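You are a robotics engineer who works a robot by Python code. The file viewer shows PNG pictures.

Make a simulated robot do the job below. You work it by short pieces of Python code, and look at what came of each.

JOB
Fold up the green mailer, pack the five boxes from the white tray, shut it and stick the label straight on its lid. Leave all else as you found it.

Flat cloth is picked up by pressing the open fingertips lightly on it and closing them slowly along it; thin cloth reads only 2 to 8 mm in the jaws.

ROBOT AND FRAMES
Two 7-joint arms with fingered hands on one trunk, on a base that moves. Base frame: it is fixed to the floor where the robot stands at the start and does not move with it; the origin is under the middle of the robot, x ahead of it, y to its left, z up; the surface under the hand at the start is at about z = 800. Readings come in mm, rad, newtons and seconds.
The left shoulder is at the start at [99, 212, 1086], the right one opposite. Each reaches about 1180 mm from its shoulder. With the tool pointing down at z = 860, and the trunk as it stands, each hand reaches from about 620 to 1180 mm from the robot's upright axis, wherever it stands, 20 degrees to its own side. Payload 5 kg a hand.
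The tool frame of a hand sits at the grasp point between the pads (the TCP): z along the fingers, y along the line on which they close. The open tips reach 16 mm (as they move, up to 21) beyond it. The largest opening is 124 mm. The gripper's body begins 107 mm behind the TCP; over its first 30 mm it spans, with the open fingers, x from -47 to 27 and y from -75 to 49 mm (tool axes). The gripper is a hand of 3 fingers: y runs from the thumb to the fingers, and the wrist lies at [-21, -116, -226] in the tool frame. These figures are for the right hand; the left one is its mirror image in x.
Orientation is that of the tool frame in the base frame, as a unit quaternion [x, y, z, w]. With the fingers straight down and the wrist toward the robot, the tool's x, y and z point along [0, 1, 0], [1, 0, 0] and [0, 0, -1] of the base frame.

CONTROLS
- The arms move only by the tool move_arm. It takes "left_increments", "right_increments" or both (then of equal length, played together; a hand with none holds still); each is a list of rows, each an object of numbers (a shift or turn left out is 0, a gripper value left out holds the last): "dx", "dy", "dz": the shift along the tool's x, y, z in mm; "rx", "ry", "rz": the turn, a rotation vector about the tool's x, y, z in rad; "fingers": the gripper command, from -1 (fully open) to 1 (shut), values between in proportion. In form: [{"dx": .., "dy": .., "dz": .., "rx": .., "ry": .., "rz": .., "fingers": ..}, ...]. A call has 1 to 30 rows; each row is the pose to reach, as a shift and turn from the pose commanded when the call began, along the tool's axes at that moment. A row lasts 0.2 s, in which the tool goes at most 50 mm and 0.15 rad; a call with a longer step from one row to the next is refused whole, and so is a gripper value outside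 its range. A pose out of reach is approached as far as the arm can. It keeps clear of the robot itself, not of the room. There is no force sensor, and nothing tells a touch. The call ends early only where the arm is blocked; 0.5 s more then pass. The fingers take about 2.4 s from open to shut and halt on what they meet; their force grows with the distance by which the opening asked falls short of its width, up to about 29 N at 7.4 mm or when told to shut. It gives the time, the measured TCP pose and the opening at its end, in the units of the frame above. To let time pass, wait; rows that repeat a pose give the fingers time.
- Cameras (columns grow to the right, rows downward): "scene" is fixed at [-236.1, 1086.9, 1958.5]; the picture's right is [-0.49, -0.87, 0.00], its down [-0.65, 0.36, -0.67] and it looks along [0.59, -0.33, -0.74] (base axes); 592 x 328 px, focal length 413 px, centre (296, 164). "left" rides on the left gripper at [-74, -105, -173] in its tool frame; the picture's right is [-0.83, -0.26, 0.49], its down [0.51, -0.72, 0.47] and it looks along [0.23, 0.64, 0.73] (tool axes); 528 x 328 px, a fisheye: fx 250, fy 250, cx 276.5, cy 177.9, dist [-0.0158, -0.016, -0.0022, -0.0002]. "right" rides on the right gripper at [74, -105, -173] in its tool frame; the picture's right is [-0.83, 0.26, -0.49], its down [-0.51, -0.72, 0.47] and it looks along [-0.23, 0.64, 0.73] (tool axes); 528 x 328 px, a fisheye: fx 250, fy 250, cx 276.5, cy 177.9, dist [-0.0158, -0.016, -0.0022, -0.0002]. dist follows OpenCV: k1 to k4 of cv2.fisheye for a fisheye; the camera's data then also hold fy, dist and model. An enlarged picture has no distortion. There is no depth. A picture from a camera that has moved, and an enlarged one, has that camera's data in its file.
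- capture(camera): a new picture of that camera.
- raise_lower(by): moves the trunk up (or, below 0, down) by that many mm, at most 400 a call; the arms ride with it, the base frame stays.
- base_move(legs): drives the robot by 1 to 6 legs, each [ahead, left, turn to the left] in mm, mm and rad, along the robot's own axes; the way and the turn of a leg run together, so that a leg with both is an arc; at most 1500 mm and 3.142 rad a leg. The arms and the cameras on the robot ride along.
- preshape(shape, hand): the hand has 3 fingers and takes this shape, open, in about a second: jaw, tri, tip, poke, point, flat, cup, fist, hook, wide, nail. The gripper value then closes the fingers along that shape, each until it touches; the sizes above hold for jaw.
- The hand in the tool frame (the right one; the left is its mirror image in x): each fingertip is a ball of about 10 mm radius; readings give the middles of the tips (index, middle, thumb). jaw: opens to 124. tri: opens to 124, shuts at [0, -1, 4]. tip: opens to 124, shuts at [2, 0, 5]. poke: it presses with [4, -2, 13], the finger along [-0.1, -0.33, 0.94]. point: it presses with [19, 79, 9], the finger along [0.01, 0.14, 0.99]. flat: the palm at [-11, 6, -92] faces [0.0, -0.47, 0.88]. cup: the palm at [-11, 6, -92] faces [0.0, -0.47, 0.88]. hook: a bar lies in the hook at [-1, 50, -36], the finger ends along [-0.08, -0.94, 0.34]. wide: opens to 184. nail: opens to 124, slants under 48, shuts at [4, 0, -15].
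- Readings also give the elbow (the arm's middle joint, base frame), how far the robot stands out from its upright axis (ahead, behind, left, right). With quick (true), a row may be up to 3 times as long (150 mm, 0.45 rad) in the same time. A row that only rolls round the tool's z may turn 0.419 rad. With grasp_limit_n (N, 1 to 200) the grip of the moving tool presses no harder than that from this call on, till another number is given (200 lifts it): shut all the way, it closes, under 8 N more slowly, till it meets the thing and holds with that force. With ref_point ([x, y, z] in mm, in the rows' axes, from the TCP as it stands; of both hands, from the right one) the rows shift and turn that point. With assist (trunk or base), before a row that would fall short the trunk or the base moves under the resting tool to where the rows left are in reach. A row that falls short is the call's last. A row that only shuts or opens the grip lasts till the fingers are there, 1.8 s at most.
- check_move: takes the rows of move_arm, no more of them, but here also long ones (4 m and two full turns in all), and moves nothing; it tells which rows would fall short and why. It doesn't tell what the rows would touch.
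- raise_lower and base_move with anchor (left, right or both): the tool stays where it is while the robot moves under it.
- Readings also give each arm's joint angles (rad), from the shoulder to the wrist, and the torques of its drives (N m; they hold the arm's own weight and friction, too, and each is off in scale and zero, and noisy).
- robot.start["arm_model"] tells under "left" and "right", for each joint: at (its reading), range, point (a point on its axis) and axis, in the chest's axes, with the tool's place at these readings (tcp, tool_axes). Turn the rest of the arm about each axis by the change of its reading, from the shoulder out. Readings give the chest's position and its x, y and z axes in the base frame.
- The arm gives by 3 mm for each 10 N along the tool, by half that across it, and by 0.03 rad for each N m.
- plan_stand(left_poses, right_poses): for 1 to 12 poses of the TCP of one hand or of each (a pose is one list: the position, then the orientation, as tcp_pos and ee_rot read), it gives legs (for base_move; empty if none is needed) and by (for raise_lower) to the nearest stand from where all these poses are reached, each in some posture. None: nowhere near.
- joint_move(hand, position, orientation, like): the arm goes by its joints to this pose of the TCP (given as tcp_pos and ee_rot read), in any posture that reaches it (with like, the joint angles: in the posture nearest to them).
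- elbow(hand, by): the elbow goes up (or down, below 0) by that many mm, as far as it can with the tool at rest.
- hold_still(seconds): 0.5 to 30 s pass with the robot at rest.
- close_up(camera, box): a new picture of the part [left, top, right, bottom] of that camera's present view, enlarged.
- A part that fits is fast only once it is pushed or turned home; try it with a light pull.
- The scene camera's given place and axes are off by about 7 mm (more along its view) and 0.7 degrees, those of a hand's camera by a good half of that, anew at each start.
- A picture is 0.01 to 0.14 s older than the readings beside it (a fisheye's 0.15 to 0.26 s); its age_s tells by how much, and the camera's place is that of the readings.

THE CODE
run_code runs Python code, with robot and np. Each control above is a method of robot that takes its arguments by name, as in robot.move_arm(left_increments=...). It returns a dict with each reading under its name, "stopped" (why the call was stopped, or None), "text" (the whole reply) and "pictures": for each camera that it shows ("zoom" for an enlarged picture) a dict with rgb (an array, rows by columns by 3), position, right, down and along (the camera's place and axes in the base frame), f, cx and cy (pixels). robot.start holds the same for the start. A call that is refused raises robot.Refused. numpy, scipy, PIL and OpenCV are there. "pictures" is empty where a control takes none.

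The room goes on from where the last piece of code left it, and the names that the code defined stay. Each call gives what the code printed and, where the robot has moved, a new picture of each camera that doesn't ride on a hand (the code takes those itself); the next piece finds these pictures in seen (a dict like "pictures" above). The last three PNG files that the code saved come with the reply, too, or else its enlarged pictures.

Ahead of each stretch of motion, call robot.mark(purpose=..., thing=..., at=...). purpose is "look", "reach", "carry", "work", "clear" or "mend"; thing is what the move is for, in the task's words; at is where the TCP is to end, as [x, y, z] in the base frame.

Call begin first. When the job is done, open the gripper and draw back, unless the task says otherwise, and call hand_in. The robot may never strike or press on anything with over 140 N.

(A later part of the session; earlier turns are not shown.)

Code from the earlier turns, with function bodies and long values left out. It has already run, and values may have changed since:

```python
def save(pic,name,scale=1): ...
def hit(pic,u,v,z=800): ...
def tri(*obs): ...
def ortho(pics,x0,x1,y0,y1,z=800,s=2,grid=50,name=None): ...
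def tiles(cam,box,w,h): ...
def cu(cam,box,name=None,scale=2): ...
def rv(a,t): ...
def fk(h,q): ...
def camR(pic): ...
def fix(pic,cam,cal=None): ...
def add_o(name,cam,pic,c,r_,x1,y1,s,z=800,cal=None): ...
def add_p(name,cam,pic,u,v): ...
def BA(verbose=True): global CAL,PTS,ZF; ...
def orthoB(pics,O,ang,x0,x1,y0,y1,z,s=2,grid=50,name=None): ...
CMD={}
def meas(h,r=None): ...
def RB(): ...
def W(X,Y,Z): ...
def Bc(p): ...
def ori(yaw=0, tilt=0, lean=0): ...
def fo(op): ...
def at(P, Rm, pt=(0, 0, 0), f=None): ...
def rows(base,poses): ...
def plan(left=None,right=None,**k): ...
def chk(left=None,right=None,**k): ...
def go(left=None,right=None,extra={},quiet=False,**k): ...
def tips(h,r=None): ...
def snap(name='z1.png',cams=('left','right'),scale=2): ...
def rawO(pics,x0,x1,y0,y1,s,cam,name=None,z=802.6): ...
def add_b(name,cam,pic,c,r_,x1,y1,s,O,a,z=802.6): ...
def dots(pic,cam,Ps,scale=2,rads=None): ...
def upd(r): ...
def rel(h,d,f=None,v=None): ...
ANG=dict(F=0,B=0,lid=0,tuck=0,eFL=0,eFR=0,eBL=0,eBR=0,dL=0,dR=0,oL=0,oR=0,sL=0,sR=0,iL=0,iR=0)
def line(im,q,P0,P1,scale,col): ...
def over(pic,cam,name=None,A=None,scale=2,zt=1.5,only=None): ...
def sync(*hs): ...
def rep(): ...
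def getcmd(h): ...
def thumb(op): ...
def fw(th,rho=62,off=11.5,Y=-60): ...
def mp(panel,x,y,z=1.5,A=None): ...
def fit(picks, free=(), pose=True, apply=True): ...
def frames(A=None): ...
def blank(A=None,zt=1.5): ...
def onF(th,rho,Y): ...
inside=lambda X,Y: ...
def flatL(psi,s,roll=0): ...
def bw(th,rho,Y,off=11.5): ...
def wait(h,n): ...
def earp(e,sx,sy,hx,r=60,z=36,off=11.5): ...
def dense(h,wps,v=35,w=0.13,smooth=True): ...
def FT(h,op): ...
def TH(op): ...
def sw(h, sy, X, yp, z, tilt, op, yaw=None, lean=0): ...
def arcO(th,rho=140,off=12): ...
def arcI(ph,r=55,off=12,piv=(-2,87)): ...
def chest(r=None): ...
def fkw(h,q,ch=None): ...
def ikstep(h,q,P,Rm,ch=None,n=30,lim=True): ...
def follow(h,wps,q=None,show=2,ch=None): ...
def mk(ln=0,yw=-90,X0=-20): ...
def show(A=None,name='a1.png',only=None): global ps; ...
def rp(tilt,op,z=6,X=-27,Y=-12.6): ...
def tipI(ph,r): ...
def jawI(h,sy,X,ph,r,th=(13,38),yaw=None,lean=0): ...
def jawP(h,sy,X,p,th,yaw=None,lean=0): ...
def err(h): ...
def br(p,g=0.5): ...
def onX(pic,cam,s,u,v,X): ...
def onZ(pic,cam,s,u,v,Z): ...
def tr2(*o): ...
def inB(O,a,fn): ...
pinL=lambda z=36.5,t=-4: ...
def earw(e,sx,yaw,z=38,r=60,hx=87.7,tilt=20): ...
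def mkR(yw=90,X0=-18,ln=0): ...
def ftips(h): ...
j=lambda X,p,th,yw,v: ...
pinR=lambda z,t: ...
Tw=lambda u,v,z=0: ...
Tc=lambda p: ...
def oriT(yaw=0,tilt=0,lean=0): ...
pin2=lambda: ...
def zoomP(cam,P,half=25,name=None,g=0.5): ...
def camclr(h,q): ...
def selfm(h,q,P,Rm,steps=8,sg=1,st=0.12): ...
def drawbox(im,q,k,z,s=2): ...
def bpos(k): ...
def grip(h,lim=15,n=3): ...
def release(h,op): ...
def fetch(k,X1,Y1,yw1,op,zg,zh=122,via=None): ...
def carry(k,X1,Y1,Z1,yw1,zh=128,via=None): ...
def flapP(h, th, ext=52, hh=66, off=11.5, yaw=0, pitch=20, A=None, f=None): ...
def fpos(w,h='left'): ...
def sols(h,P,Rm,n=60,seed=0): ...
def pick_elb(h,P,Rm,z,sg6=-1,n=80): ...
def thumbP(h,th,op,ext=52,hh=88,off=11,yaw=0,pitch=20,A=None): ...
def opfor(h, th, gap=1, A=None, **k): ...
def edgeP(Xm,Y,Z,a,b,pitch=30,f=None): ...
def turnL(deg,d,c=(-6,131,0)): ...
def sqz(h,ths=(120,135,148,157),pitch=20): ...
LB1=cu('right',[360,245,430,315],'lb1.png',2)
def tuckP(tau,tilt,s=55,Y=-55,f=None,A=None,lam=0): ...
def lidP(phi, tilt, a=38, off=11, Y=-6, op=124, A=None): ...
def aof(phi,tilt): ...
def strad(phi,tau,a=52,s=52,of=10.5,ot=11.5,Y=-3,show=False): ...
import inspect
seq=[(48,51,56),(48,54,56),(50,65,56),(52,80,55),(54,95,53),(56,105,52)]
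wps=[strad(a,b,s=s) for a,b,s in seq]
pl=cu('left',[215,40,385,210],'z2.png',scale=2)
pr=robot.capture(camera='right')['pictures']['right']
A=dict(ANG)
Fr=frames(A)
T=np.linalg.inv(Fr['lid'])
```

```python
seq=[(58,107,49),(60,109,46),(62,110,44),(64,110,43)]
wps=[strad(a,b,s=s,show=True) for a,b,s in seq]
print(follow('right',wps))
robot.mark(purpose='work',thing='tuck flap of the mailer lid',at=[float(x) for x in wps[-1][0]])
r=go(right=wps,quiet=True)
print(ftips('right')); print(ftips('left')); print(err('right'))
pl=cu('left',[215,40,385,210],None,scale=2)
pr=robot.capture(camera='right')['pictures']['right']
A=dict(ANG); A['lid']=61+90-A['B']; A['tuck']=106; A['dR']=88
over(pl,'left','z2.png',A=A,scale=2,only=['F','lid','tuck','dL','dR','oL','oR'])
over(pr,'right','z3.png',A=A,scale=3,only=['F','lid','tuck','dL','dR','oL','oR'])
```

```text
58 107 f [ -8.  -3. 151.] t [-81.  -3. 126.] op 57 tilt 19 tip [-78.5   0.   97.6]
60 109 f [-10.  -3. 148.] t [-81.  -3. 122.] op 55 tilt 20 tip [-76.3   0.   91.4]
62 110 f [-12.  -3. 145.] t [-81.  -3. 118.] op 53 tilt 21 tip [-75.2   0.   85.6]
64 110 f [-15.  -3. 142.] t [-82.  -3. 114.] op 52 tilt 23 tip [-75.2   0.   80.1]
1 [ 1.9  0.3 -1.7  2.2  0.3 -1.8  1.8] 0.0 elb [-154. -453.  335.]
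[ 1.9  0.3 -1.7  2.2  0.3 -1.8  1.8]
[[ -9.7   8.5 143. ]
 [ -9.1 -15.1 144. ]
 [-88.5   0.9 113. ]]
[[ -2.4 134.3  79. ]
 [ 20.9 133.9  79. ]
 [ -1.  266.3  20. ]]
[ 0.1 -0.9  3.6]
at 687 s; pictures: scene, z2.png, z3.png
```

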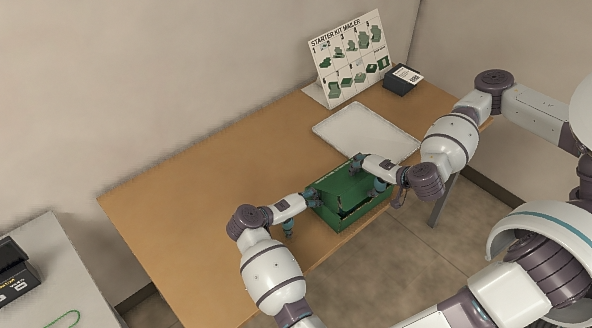

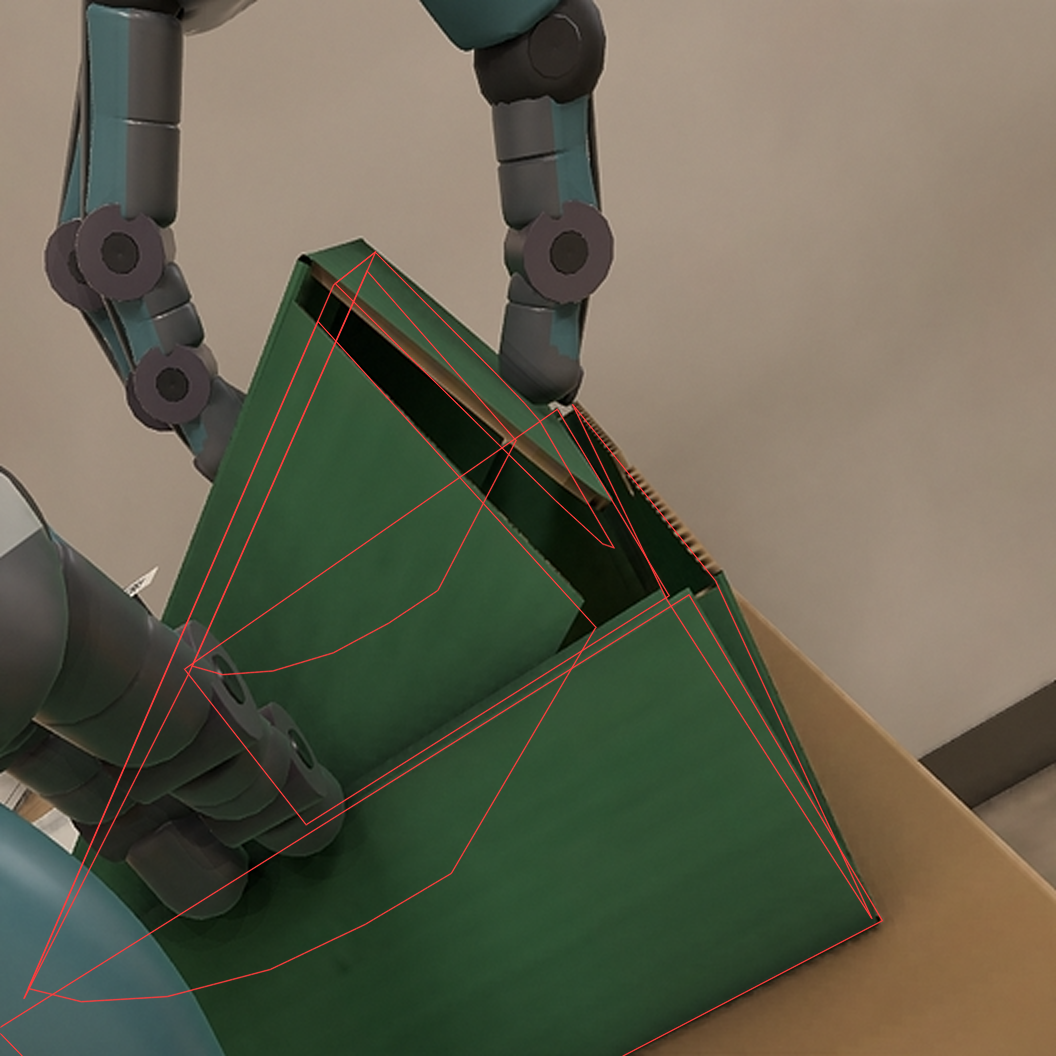

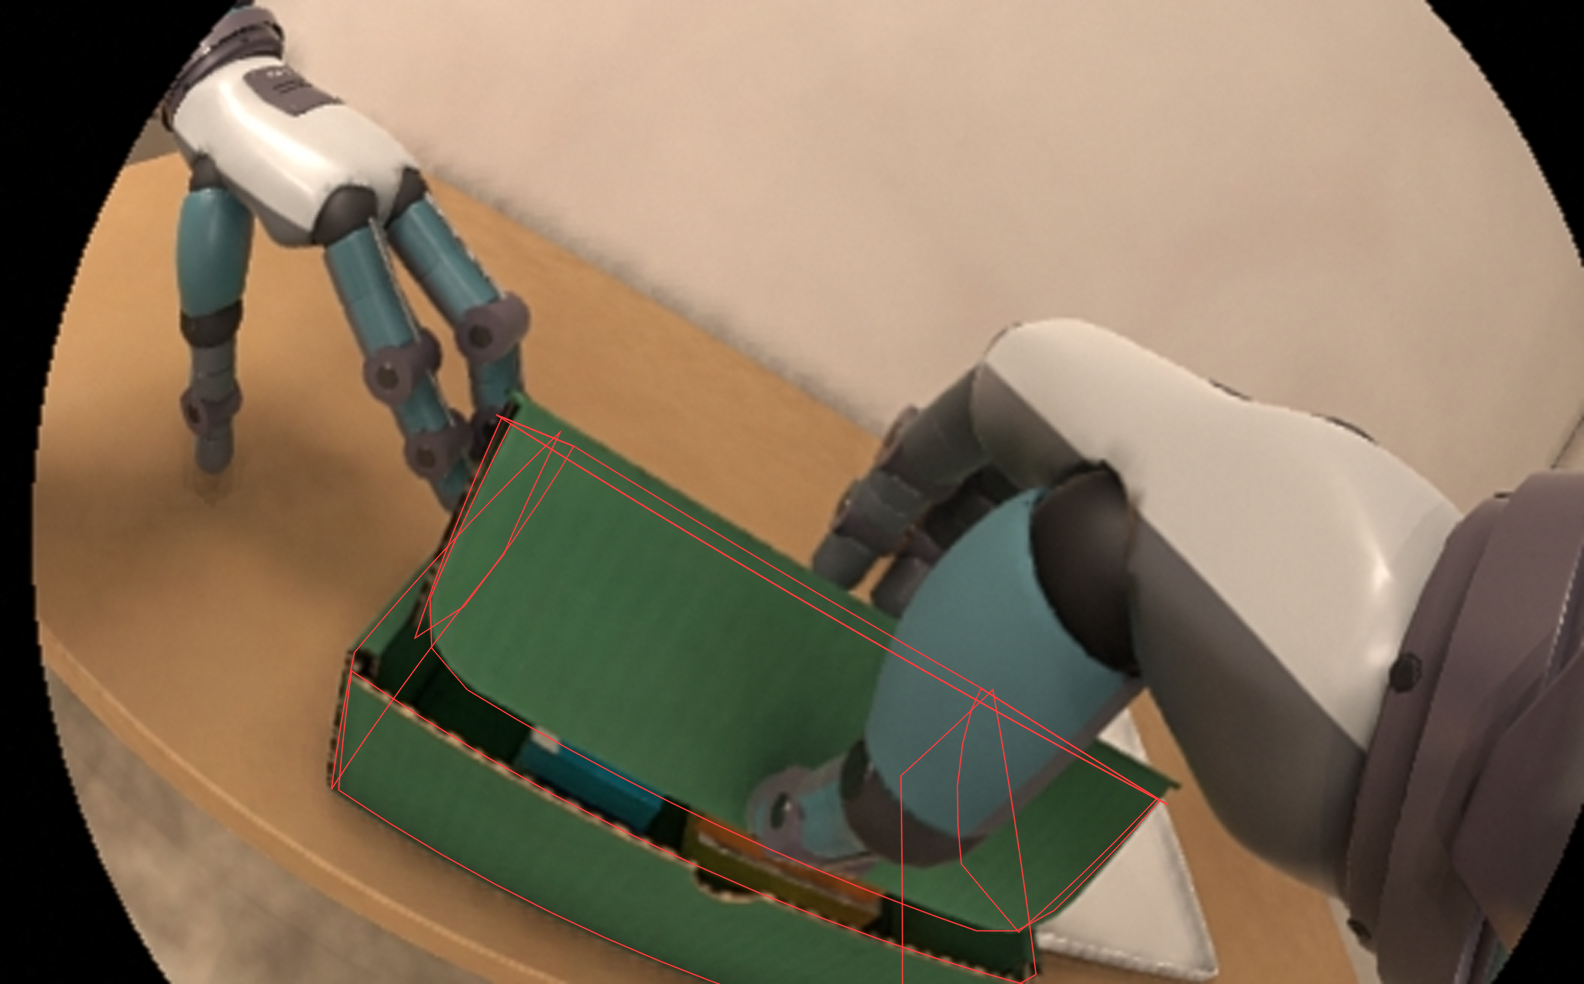

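```python
seq=[(66,112,43),(68,112,43),(70,112,42),(71.5,111,42)]
wps=[strad(a,b,s=s,show=True) for a,b,s in seq]
print(follow('right',wps))
robot.mark(purpose='work',thing='tuck flap of the mailer lid',at=[float(x) for x in wps[-1][0]])
r=go(right=wps,quiet=True)
print(ftips('right')); print(ftips('left')); print(err('right'))
pl=cu('left',[215,40,385,210],None,scale=2)
pr=robot.capture(camera='right')['pictures']['right']
A=dict(ANG); A['lid']=66+90-A['B']; A['tuck']=103; A['dR']=88
over(pl,'left','z2.png',A=A,scale=2,only=['F','lid','tuck','oL','oR'])
over(pr,'right','z3.png',A=A,scale=3,only=['F','lid','tuck','oL','oR'])
```

```text
66 112 f [-17.  -3. 138.] t [-81.  -3. 107.] op 51 tilt 26 tip [-72.4   0.   74.5]
68 112 f [-18.  -3. 135.] t [-82.  -3. 102.] op 51 tilt 28 tip [-72.    0.   69.1]
70 112 f [-20.  -3. 131.] t [-83.  -3.  97.] op 51 tilt 29 tip [-71.4   0.   63.7]
71.5 111 f [-21.  -3. 129.] t [-84.  -3.  93.] op 51 tilt 30 tip [-72.2   0.   59.7]
1 [ 1.8  0.2 -1.8  2.2  0.1 -1.8  1.8] 0.0 elb [-154. -444.  321.]
[ 1.8  0.2 -1.8  2.2  0.1 -1.8  1.8]
[[-16.6   9.7 131. ]
 [-16.3 -15.7 131. ]
 [-89.5   1.   90. ]]
[[ -2.4 134.3  79. ]
 [ 20.9 133.9  79. ]
 [ -1.  266.3  20. ]]
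[-1.5 -0.6  4.2]
at 687 s; pictures: scene, z2.png, z3.png
```

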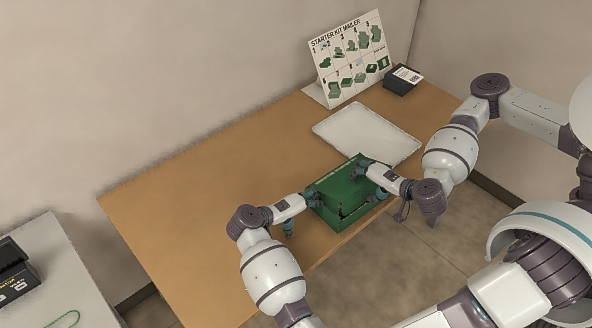

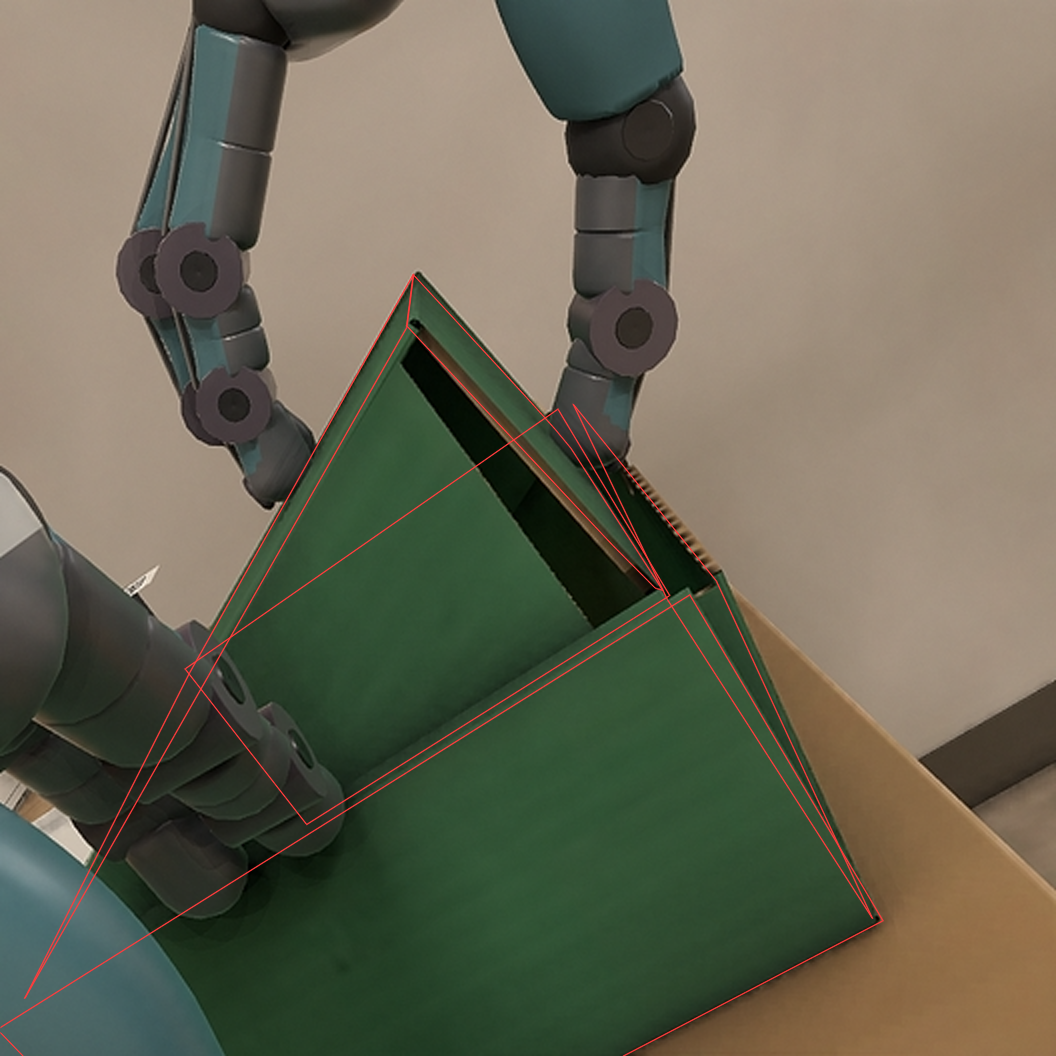

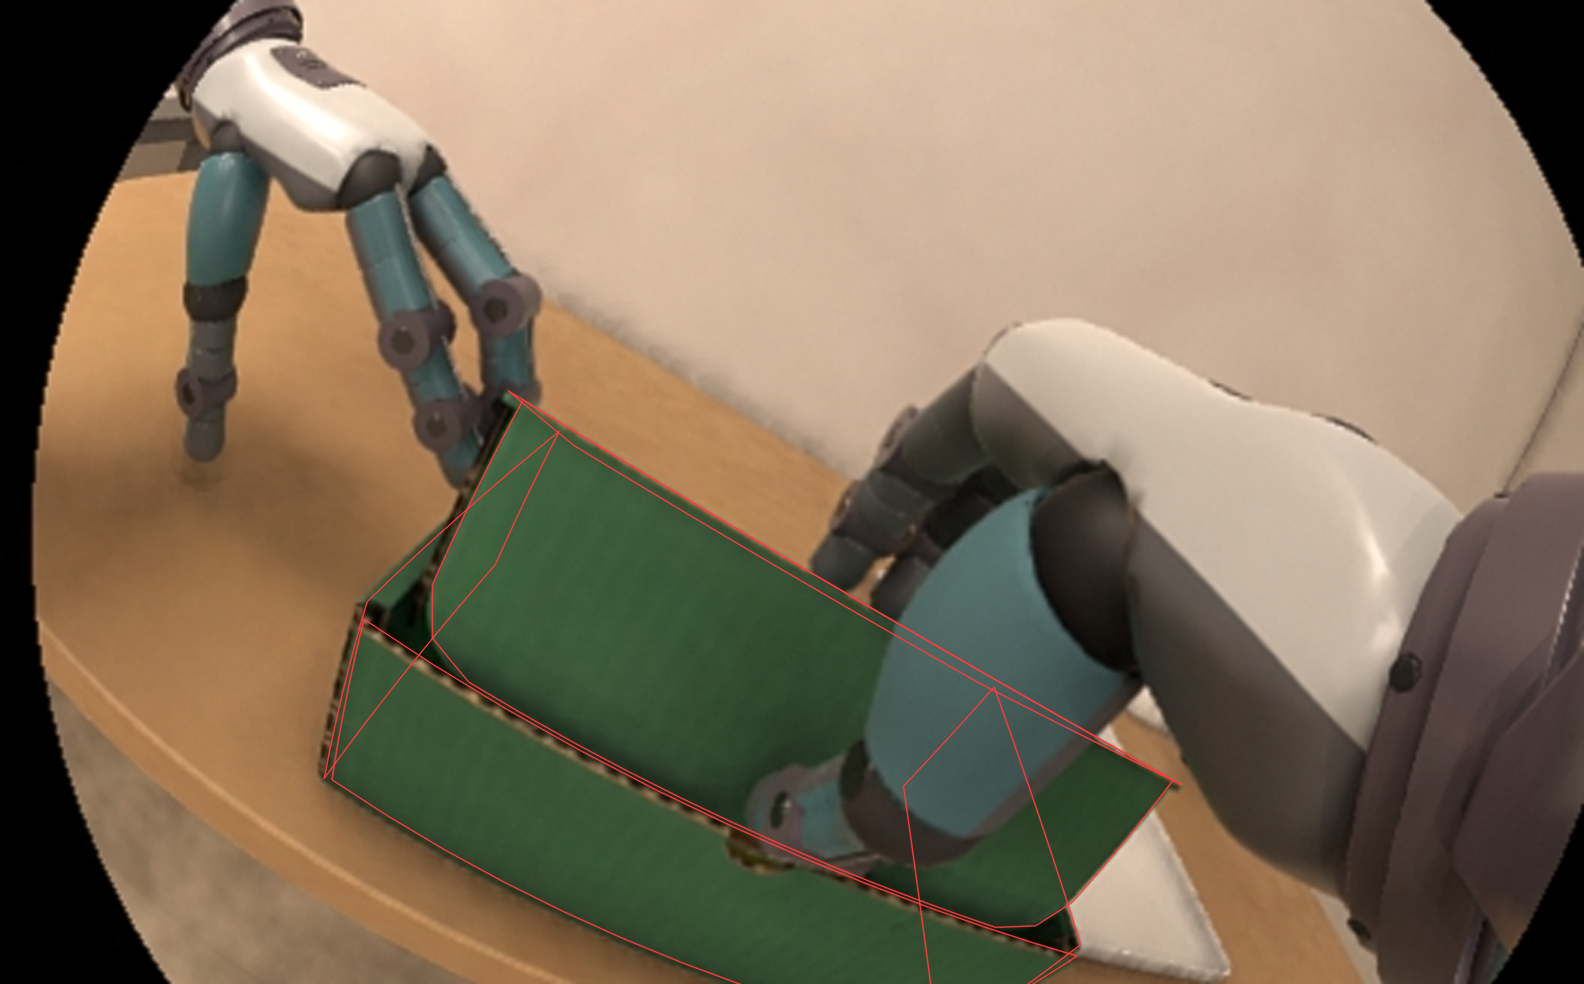

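```python
def showW(w,op):
    P,R=w[0],w[1]
    f=P+R@np.array(FT('right',op)); t=P+R@np.array(TH(op))
    return np.round(Bc(f),1),np.round(Bc(t),1)
print(FT('right',51),TH(51))
print(showW(CMD['right'],51))
seq=[(74,28,51),(76.5,25,52),(79,21,55),(82,16,60),(86,11,64),(90,7,66)]
wps=[lidP(p,t,a=52,off=10.5,Y=-3,op=o) for p,t,o in seq]
for w,s in zip(wps,seq): print(s,showW(w,s[2]),w[2] if len(w)>2 else None)
print(follow('right',wps))
```

```text
[-3.5 35.5  4.4] [  0.  -36.    3.5]
(array([-21.5,  -3. , 128.5]), array([-83.9,   0.5,  93.6]))
(74, 28, 51) (array([-23.3,  -3. , 124.1]), array([-86.8,   0.5,  91.3])) 0.17741935483870963
(76.5, 25, 52) (array([-24.9,  -3. , 119.4]), array([-91. ,   0.5,  89.6])) 0.16129032258064513
(79, 21, 55) (array([-26.4,  -3. , 114.7]), array([-97.2,   0.5,  88.5])) 0.11290322580645162
(82, 16, 60) (array([-27.9,  -3. , 109. ]), array([-105.6,    0.5,   87.7])) 0.032258064516129004
(86, 11, 64) (array([-29.5,  -3. , 101.3]), array([-112.6,    0.5,   86. ])) -0.032258064516129004
(90, 7, 66) (array([-30.5,  -3. ,  93.5]), array([-116.5,    0.5,   83.8])) -0.06451612903225801
1 [ 1.8  0.2 -1.8  2.2  0.2 -1.8  1.8] 0.0 elb [-156. -448.  320.]
3 [ 1.8  0.3 -1.7  2.1  0.4 -1.7  1.8] 0.0 elb [-159. -457.  316.]
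4 [ 1.8  0.3 -1.6  2.1  0.5 -1.7  1.7] 0.0 elb [-161. -460.  313.]
[ 1.8  0.3 -1.6  2.1  0.5 -1.7  1.7]
at 687 s; pictures: none, as the robot has not moved
```

```python
seq=[(74,26.5,51),(76.5,22.5,52),(79,18,55),(82,13,60),(86,8,64),(90,5,66)]
wps=[lidP(p,t,a=52,off=10.5,Y=-3,op=o) for p,t,o in seq]
for w,s in zip(wps,seq): print(s,showW(w,s[2]))
robot.mark(purpose='work',thing='mailer lid',at=[float(x) for x in wps[-1][0]])
wps=[tuple(w[:3])+(8,) for w in wps]
r=go(right=wps,quiet=True)
print(ftips('right')); print(ftips('left')); print(err('right'))
pl=cu('left',[215,40,385,210],None,scale=2)
pr=robot.capture(camera='right')['pictures']['right']
A=dict(ANG); A['lid']=84+90-A['B']; A['tuck']=92; A['dR']=88
over(pl,'left','z2.png',A=A,scale=2,only=['F','lid','oL','oR'])
over(pr,'right','z3.png',A=A,scale=3,only=['F','lid','oL','oR'])
```

```text
(74, 26.5, 51) (array([-23.3,  -3. , 124.1]), array([-87.6,   0.5,  93. ]))
(76.5, 22.5, 52) (array([-24.9,  -3. , 119.4]), array([-92.3,   0.5,  92.5]))
(79, 18, 55) (array([-26.4,  -3. , 114.7]), array([-98.5,   0.5,  92.3]))
(82, 13, 60) (array([-27.9,  -3. , 109. ]), array([-106.6,    0.5,   91.8]))
(86, 8, 64) (array([-29.5,  -3. , 101.3]), array([-113.3,    0.5,   90.4]))
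(90, 5, 66) (array([-30.5,  -3. ,  93.5]), array([-116.8,    0.5,   86.8]))
[[ -32.9    9.8   93. ]
 [ -31.6  -15.9   93. ]
 [-116.     0.9   87. ]]
[[ -2.4 134.3  79. ]
 [ 22.1 134.7  79. ]
 [ -1.  266.3  20. ]]
[-0.9  0.1  0.1]
at 688 s; pictures: scene, z2.png, z3.png
```

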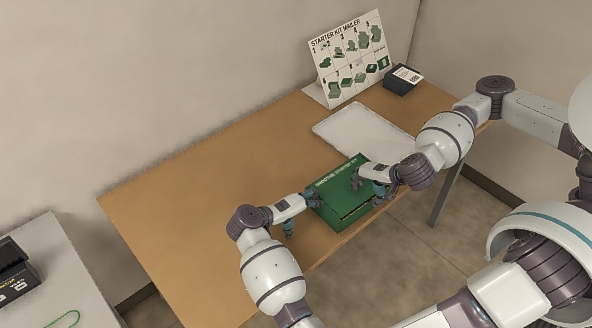

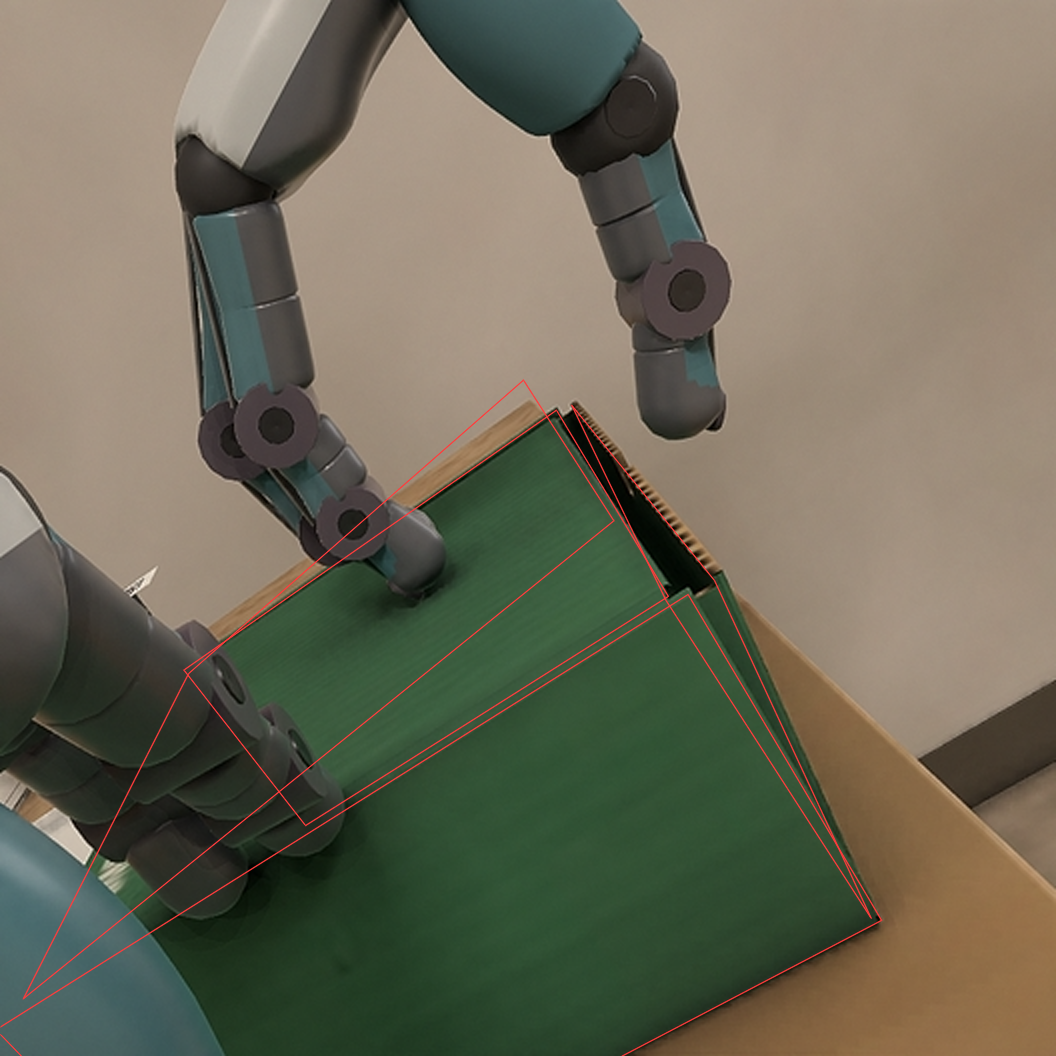

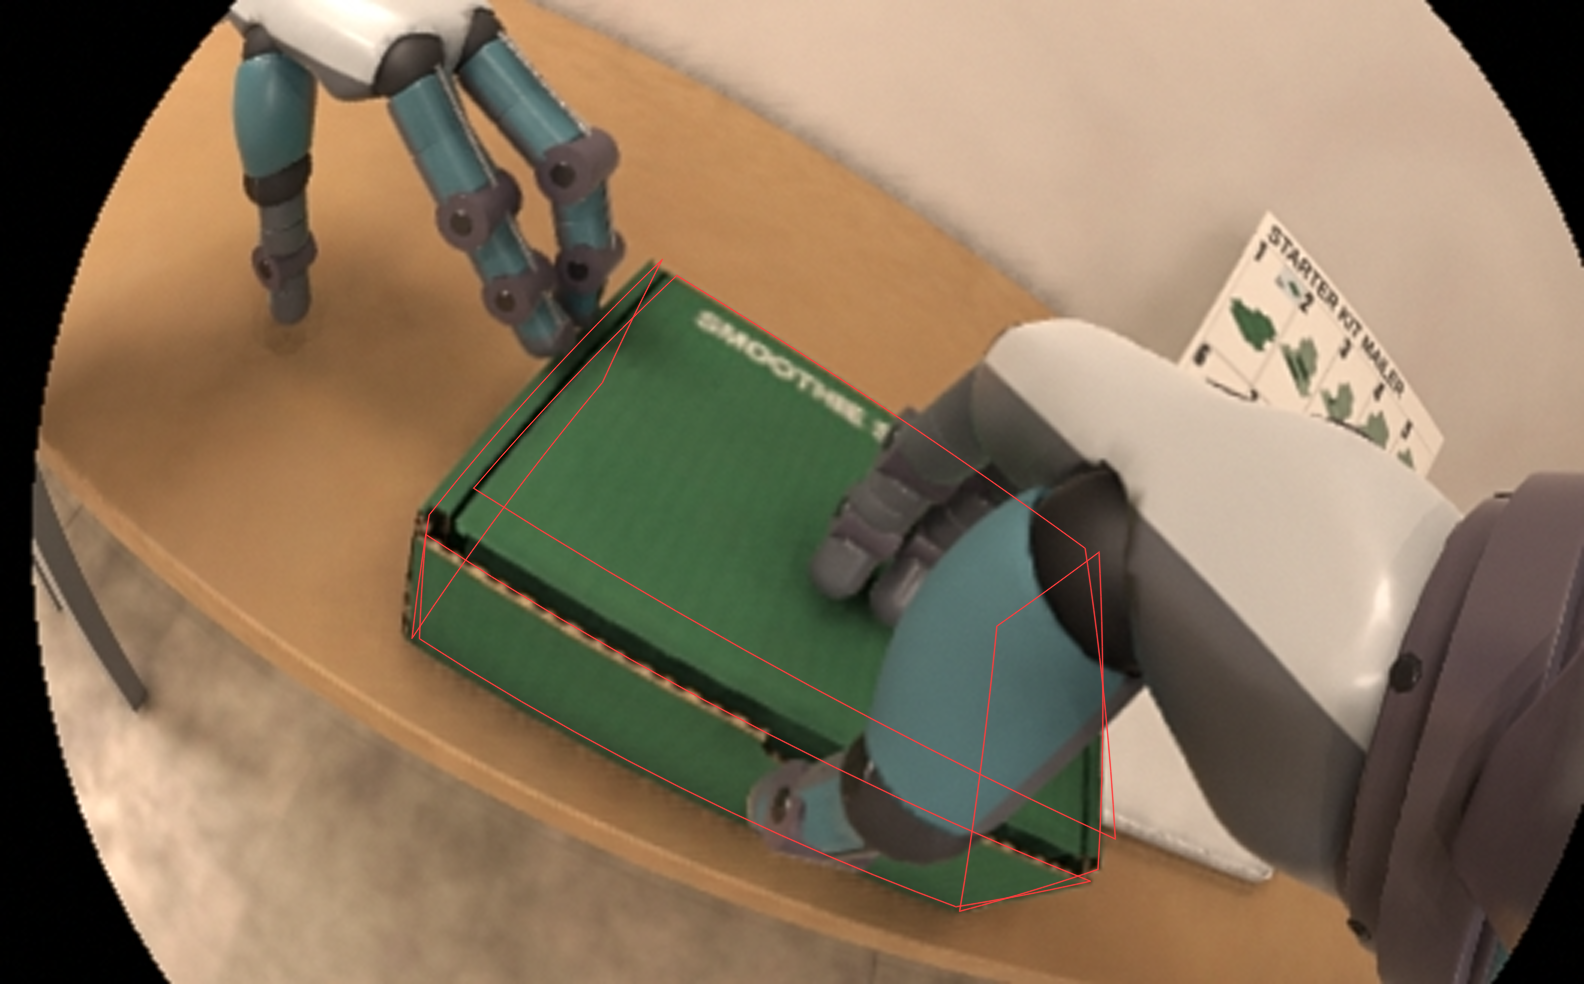

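```python
w1=rel('right',(0,0,8),v=4); 
P0,R0=CMD['right']
wps=[(P0+np.array([0,0,8.]),R0,None,4),(P0+np.array([0,0,60.]),R0,None,25)]
print(w1)
```

```text
(array([389.6, 488.4, 902.1]), array([[-0.2,  1. ,  0.1],
       [ 1. ,  0.2,  0. ],
       [ 0. ,  0.1, -1. ]]), None, 4)
at 688 s; pictures: none, as the robot has not moved
```

```python
wps=[(P0+np.array([0,0,8.]),R0,None,4),(P0+np.array([0,0,70.]),R0,None,25)]
robot.mark(purpose='clear',thing='mailer lid',at=[float(x) for x in wps[-1][0]])
r=go(right=wps,quiet=True)
print(ftips('right')); print(ftips('left')); print(err('right'))
pl=cu('left',[215,40,385,210],None,scale=2)
pr=robot.capture(camera='right')['pictures']['right']
A=dict(ANG); A['lid']=90+90-A['B']; A['tuck']=85; A['dR']=88
over(pl,'left','z2.png',A=A,scale=2,only=['F','lid','oL','oR'])
over(pr,'right','z3.png',A=A,scale=3,only=['F','lid','oL','oR'])
```

```text
[[ -31.9    9.6  163. ]
 [ -30.4  -15.1  163. ]
 [-116.     0.9  156. ]]
[[ -2.4 134.3  79. ]
 [ 22.1 134.7  79. ]
 [ -1.  266.3  20. ]]
[-0.9  0.6 -0.9]
at 690 s; pictures: scene, z2.png, z3.png
```

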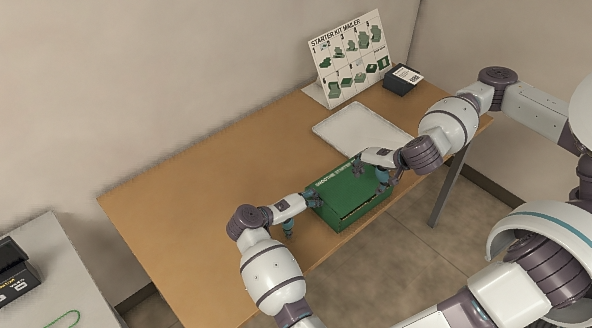

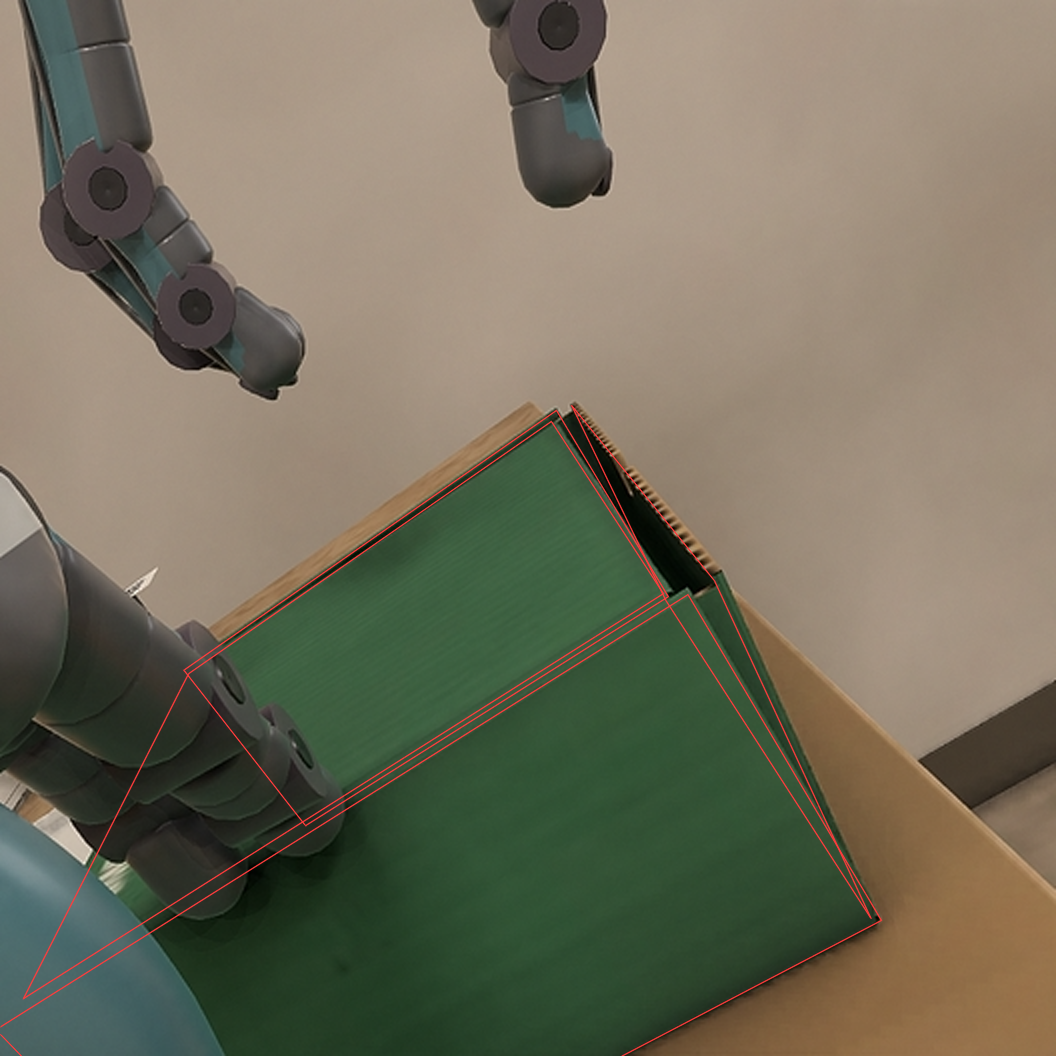

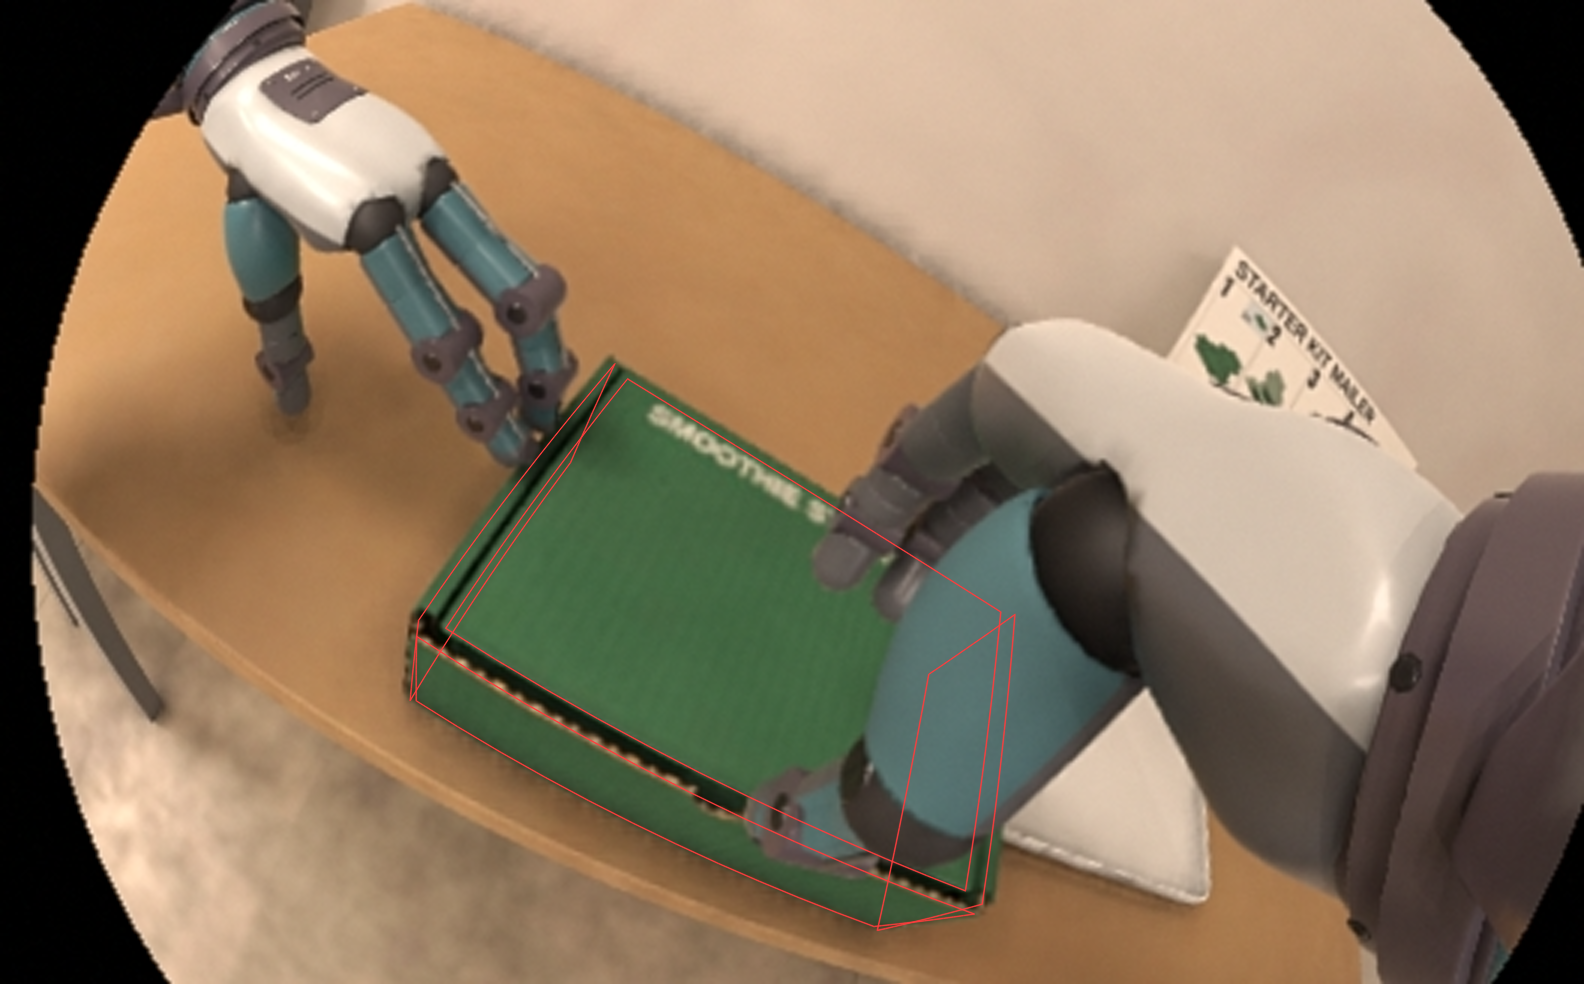

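```python
ANG['lid']=90+90-ANG['B']; ANG['tuck']=86
ps=cu('scene',[372,50,436,104],'z1.png',scale=2)
pc=cu('scene',[300,5,400,105],'z2.png',scale=2)
save(LB1,'z3.png',2)
print(Tc(np.array([780,-50,870.])), Tc(W(0,0,0)), Tc(W(-92,-130,0)), Tc(W(-92,130,0)))
```

```text
[ 290.4 -834.2   70. ] [ 106.8 -224.7    0. ] [   9.1 -350.5    0. ] [ 20.8 -90.8   0. ]
at 690 s; pictures: z1.png, z2.png, z3.png
```

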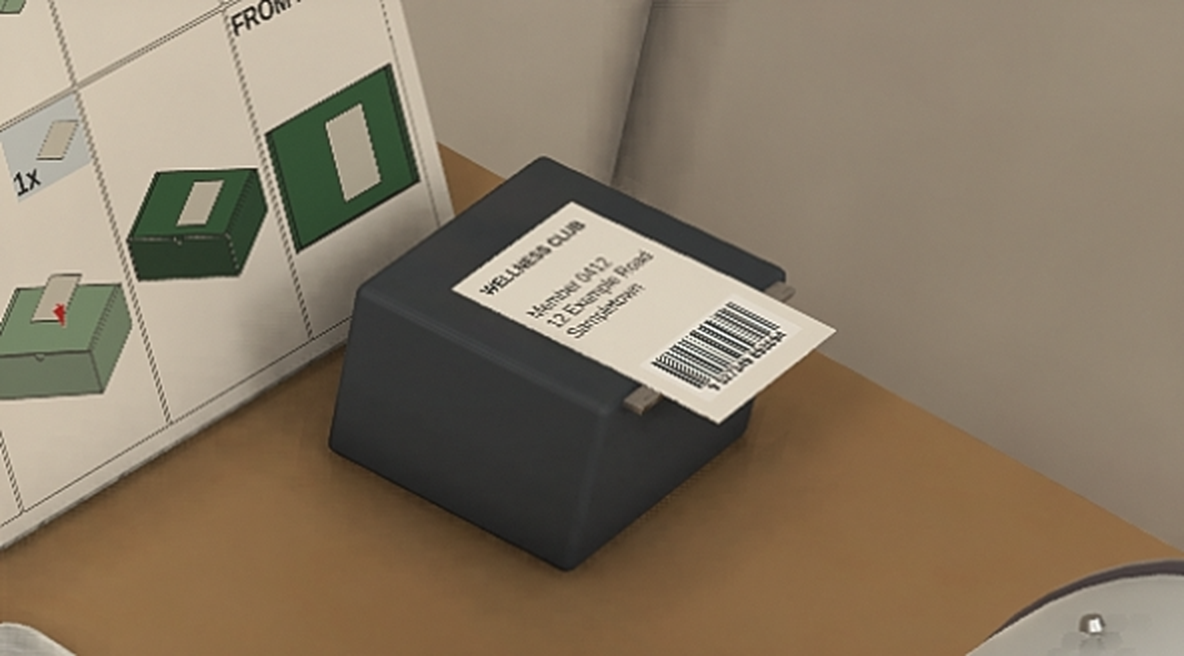

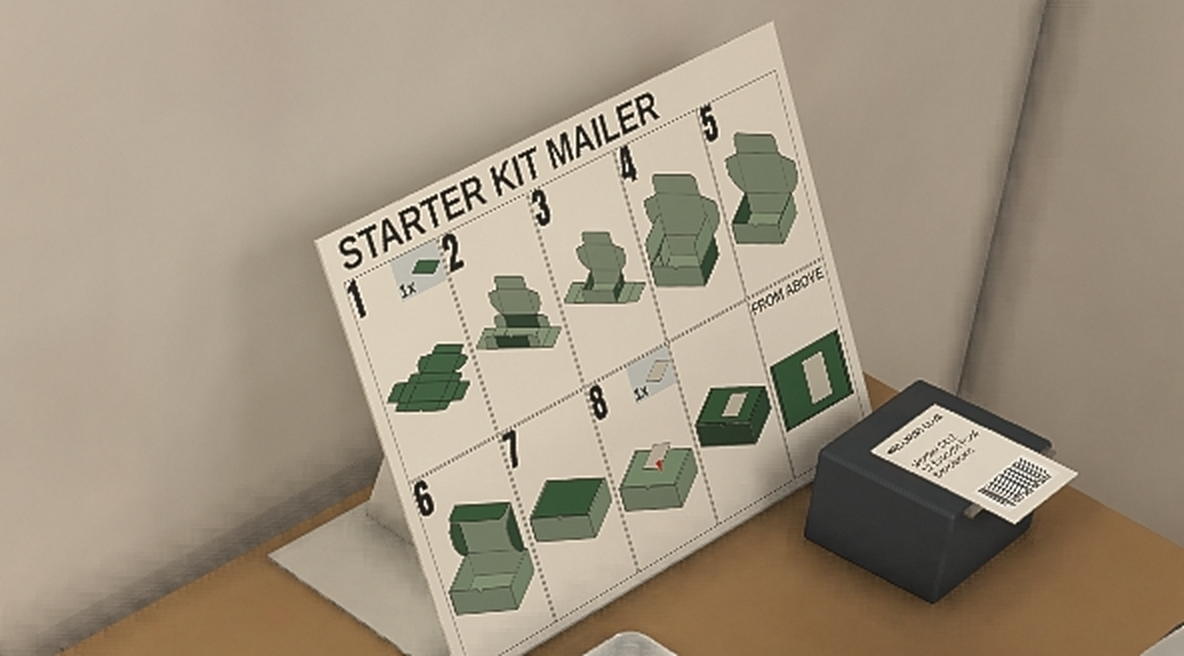

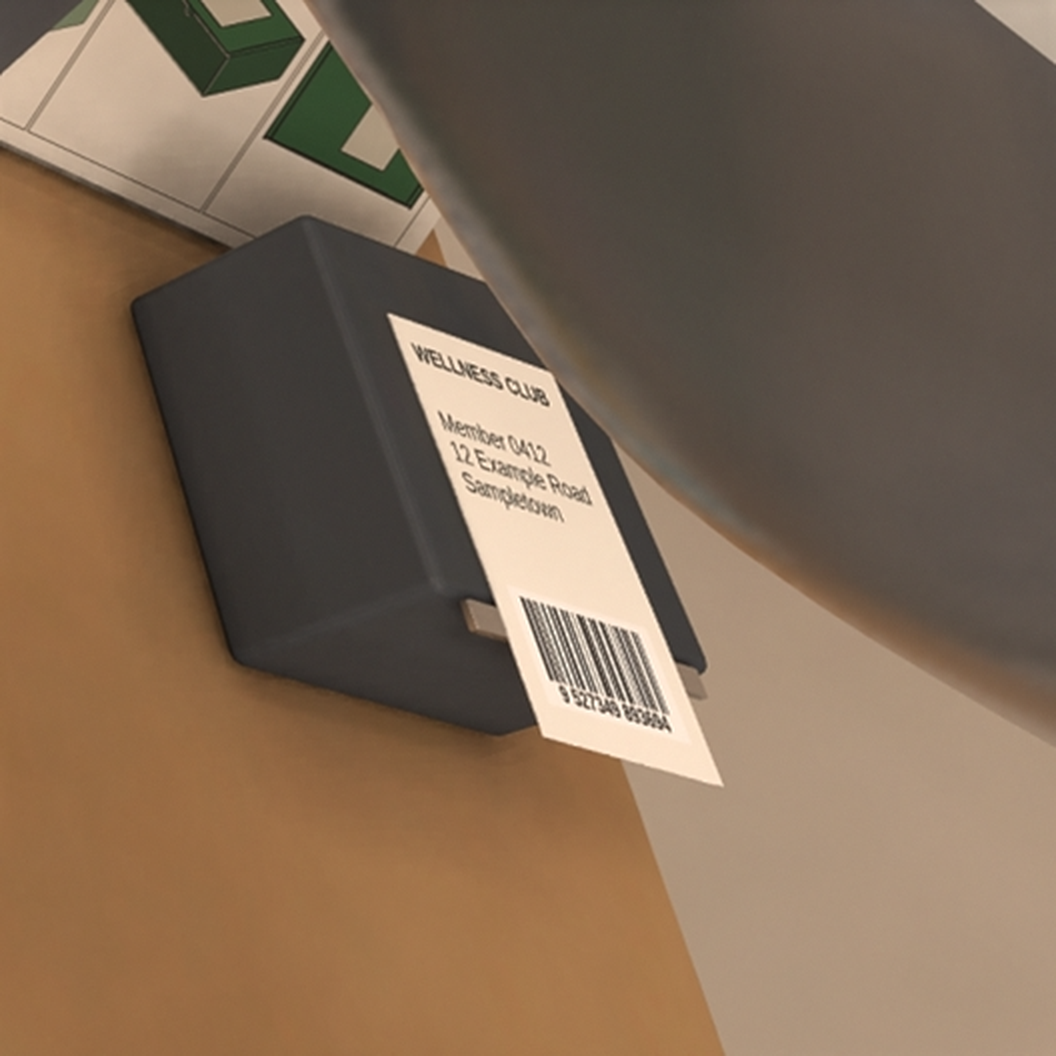

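```python
def w_of(b): return W(*b)
sc={'FL':(452,289),'FR':(572,202),'NR':(837,330),'NL':(719,423),'bFL':(329,447),'bNL':(568,572)}
lb={'FL':(388,314),'FR':(555,372),'NL':(542,737),'NR':(723,785),'bFL':(131,305),'bNL':(237,663)}
LC={}
for k in sc:
    o=tr2((ps,'scene',2,*sc[k]),(LB1,'right',2,*lb[k]))
    print(k,o)
```

```text
FL (array([ 288.6, -516.9,  139.3]), array([2.3, 2.3]))
FR (array([ 299.3, -590. ,  138.4]), array([3.5, 3.5]))
NR (array([ 209.5, -630.5,  119.2]), array([5.9, 5.9]))
NL (array([ 200.9, -558.8,  117.6]), array([5., 5.]))
bFL (array([ 277.6, -451.1,  109.6]), array([1.4, 1.4]))
bNL (array([ 217.3, -515. ,   66.6]), array([5.7, 5.7]))
at 690 s; pictures: none, as the robot has not moved
```

```python
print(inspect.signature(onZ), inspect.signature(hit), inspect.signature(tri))
print(LB1['position'], ps['position'])
def oz(pic,cam,s,u,v,z):
    p=fix(pic,cam)
    d=np.array(p['along'])+np.array(p['right'])*((u+.5)/s-.5-p['cx'])/p['f']+np.array(p['down'])*((v+.5)/s-.5-p['cy'])/p['f']
    o=np.array(p['position']); return o+d*(z-o[2])/d[2]
for nm,pic,cam,pk in [('scene',ps,'scene',dict(bFL=(329,447),bNL=(568,572),bNR=(746,437))),('LB1',LB1,'right',dict(bFL=(131,305),bNL=(237,663),bNR=(497,735)))]:
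    for k in pk: 
        P=oz(pic,cam,2,*pk[k],800); print(nm,k,P.round(1),Tc(P).round(1))
for z in (860,865,870,875):
    print(z)
    for nm,pic,cam,pk in [('scene',ps,'scene',dict(sc,tFL=(358,292),tNL=(607,412))),('LB1',LB1,'right',dict(lb,tFL=(305,216),tNL=(440,596)))]:
        Ps={k:oz(pic,cam,2,*pk[k],z) for k in pk if k[0]!='b'}
        print(nm,{k:Tc(v)[:2].round(1).tolist() for k,v in Ps.items()}, 'L',np.linalg.norm(Ps['FL']-Ps['NL']).round(1),'W',np.linalg.norm(Ps['NR']-Ps['NL']).round(1))
```

```text
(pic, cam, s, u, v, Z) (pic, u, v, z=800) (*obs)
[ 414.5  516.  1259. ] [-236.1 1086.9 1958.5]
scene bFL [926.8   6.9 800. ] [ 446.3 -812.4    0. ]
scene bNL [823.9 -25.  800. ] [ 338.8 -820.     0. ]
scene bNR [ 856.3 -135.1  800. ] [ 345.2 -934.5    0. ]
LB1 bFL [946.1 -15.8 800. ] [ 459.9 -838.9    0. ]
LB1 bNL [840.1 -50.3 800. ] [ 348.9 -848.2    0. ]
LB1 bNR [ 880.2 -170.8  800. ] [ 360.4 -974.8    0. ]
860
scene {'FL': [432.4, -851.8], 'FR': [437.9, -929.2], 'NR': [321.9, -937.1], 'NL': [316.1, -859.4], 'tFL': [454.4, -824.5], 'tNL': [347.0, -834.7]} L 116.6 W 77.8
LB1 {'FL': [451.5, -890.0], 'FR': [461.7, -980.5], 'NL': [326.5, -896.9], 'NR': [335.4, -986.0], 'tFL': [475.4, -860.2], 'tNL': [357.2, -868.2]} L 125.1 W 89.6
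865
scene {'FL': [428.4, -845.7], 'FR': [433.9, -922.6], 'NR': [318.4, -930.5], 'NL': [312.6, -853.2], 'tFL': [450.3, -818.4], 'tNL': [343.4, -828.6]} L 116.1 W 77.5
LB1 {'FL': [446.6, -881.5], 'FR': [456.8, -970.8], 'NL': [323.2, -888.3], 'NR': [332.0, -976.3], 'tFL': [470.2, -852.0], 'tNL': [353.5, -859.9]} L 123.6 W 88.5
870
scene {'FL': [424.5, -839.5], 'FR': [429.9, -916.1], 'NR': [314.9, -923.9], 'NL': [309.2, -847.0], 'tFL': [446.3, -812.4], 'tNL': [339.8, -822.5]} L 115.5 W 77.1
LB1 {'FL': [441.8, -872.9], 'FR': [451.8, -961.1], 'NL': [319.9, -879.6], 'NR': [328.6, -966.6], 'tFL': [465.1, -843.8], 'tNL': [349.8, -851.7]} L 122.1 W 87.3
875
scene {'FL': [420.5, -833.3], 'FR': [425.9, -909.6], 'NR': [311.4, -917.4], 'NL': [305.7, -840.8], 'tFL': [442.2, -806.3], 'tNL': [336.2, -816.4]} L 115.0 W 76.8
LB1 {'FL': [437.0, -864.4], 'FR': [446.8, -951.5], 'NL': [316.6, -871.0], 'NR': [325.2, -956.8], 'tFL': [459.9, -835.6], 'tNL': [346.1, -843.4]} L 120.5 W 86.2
at 690 s; pictures: none, as the robot has not moved
```

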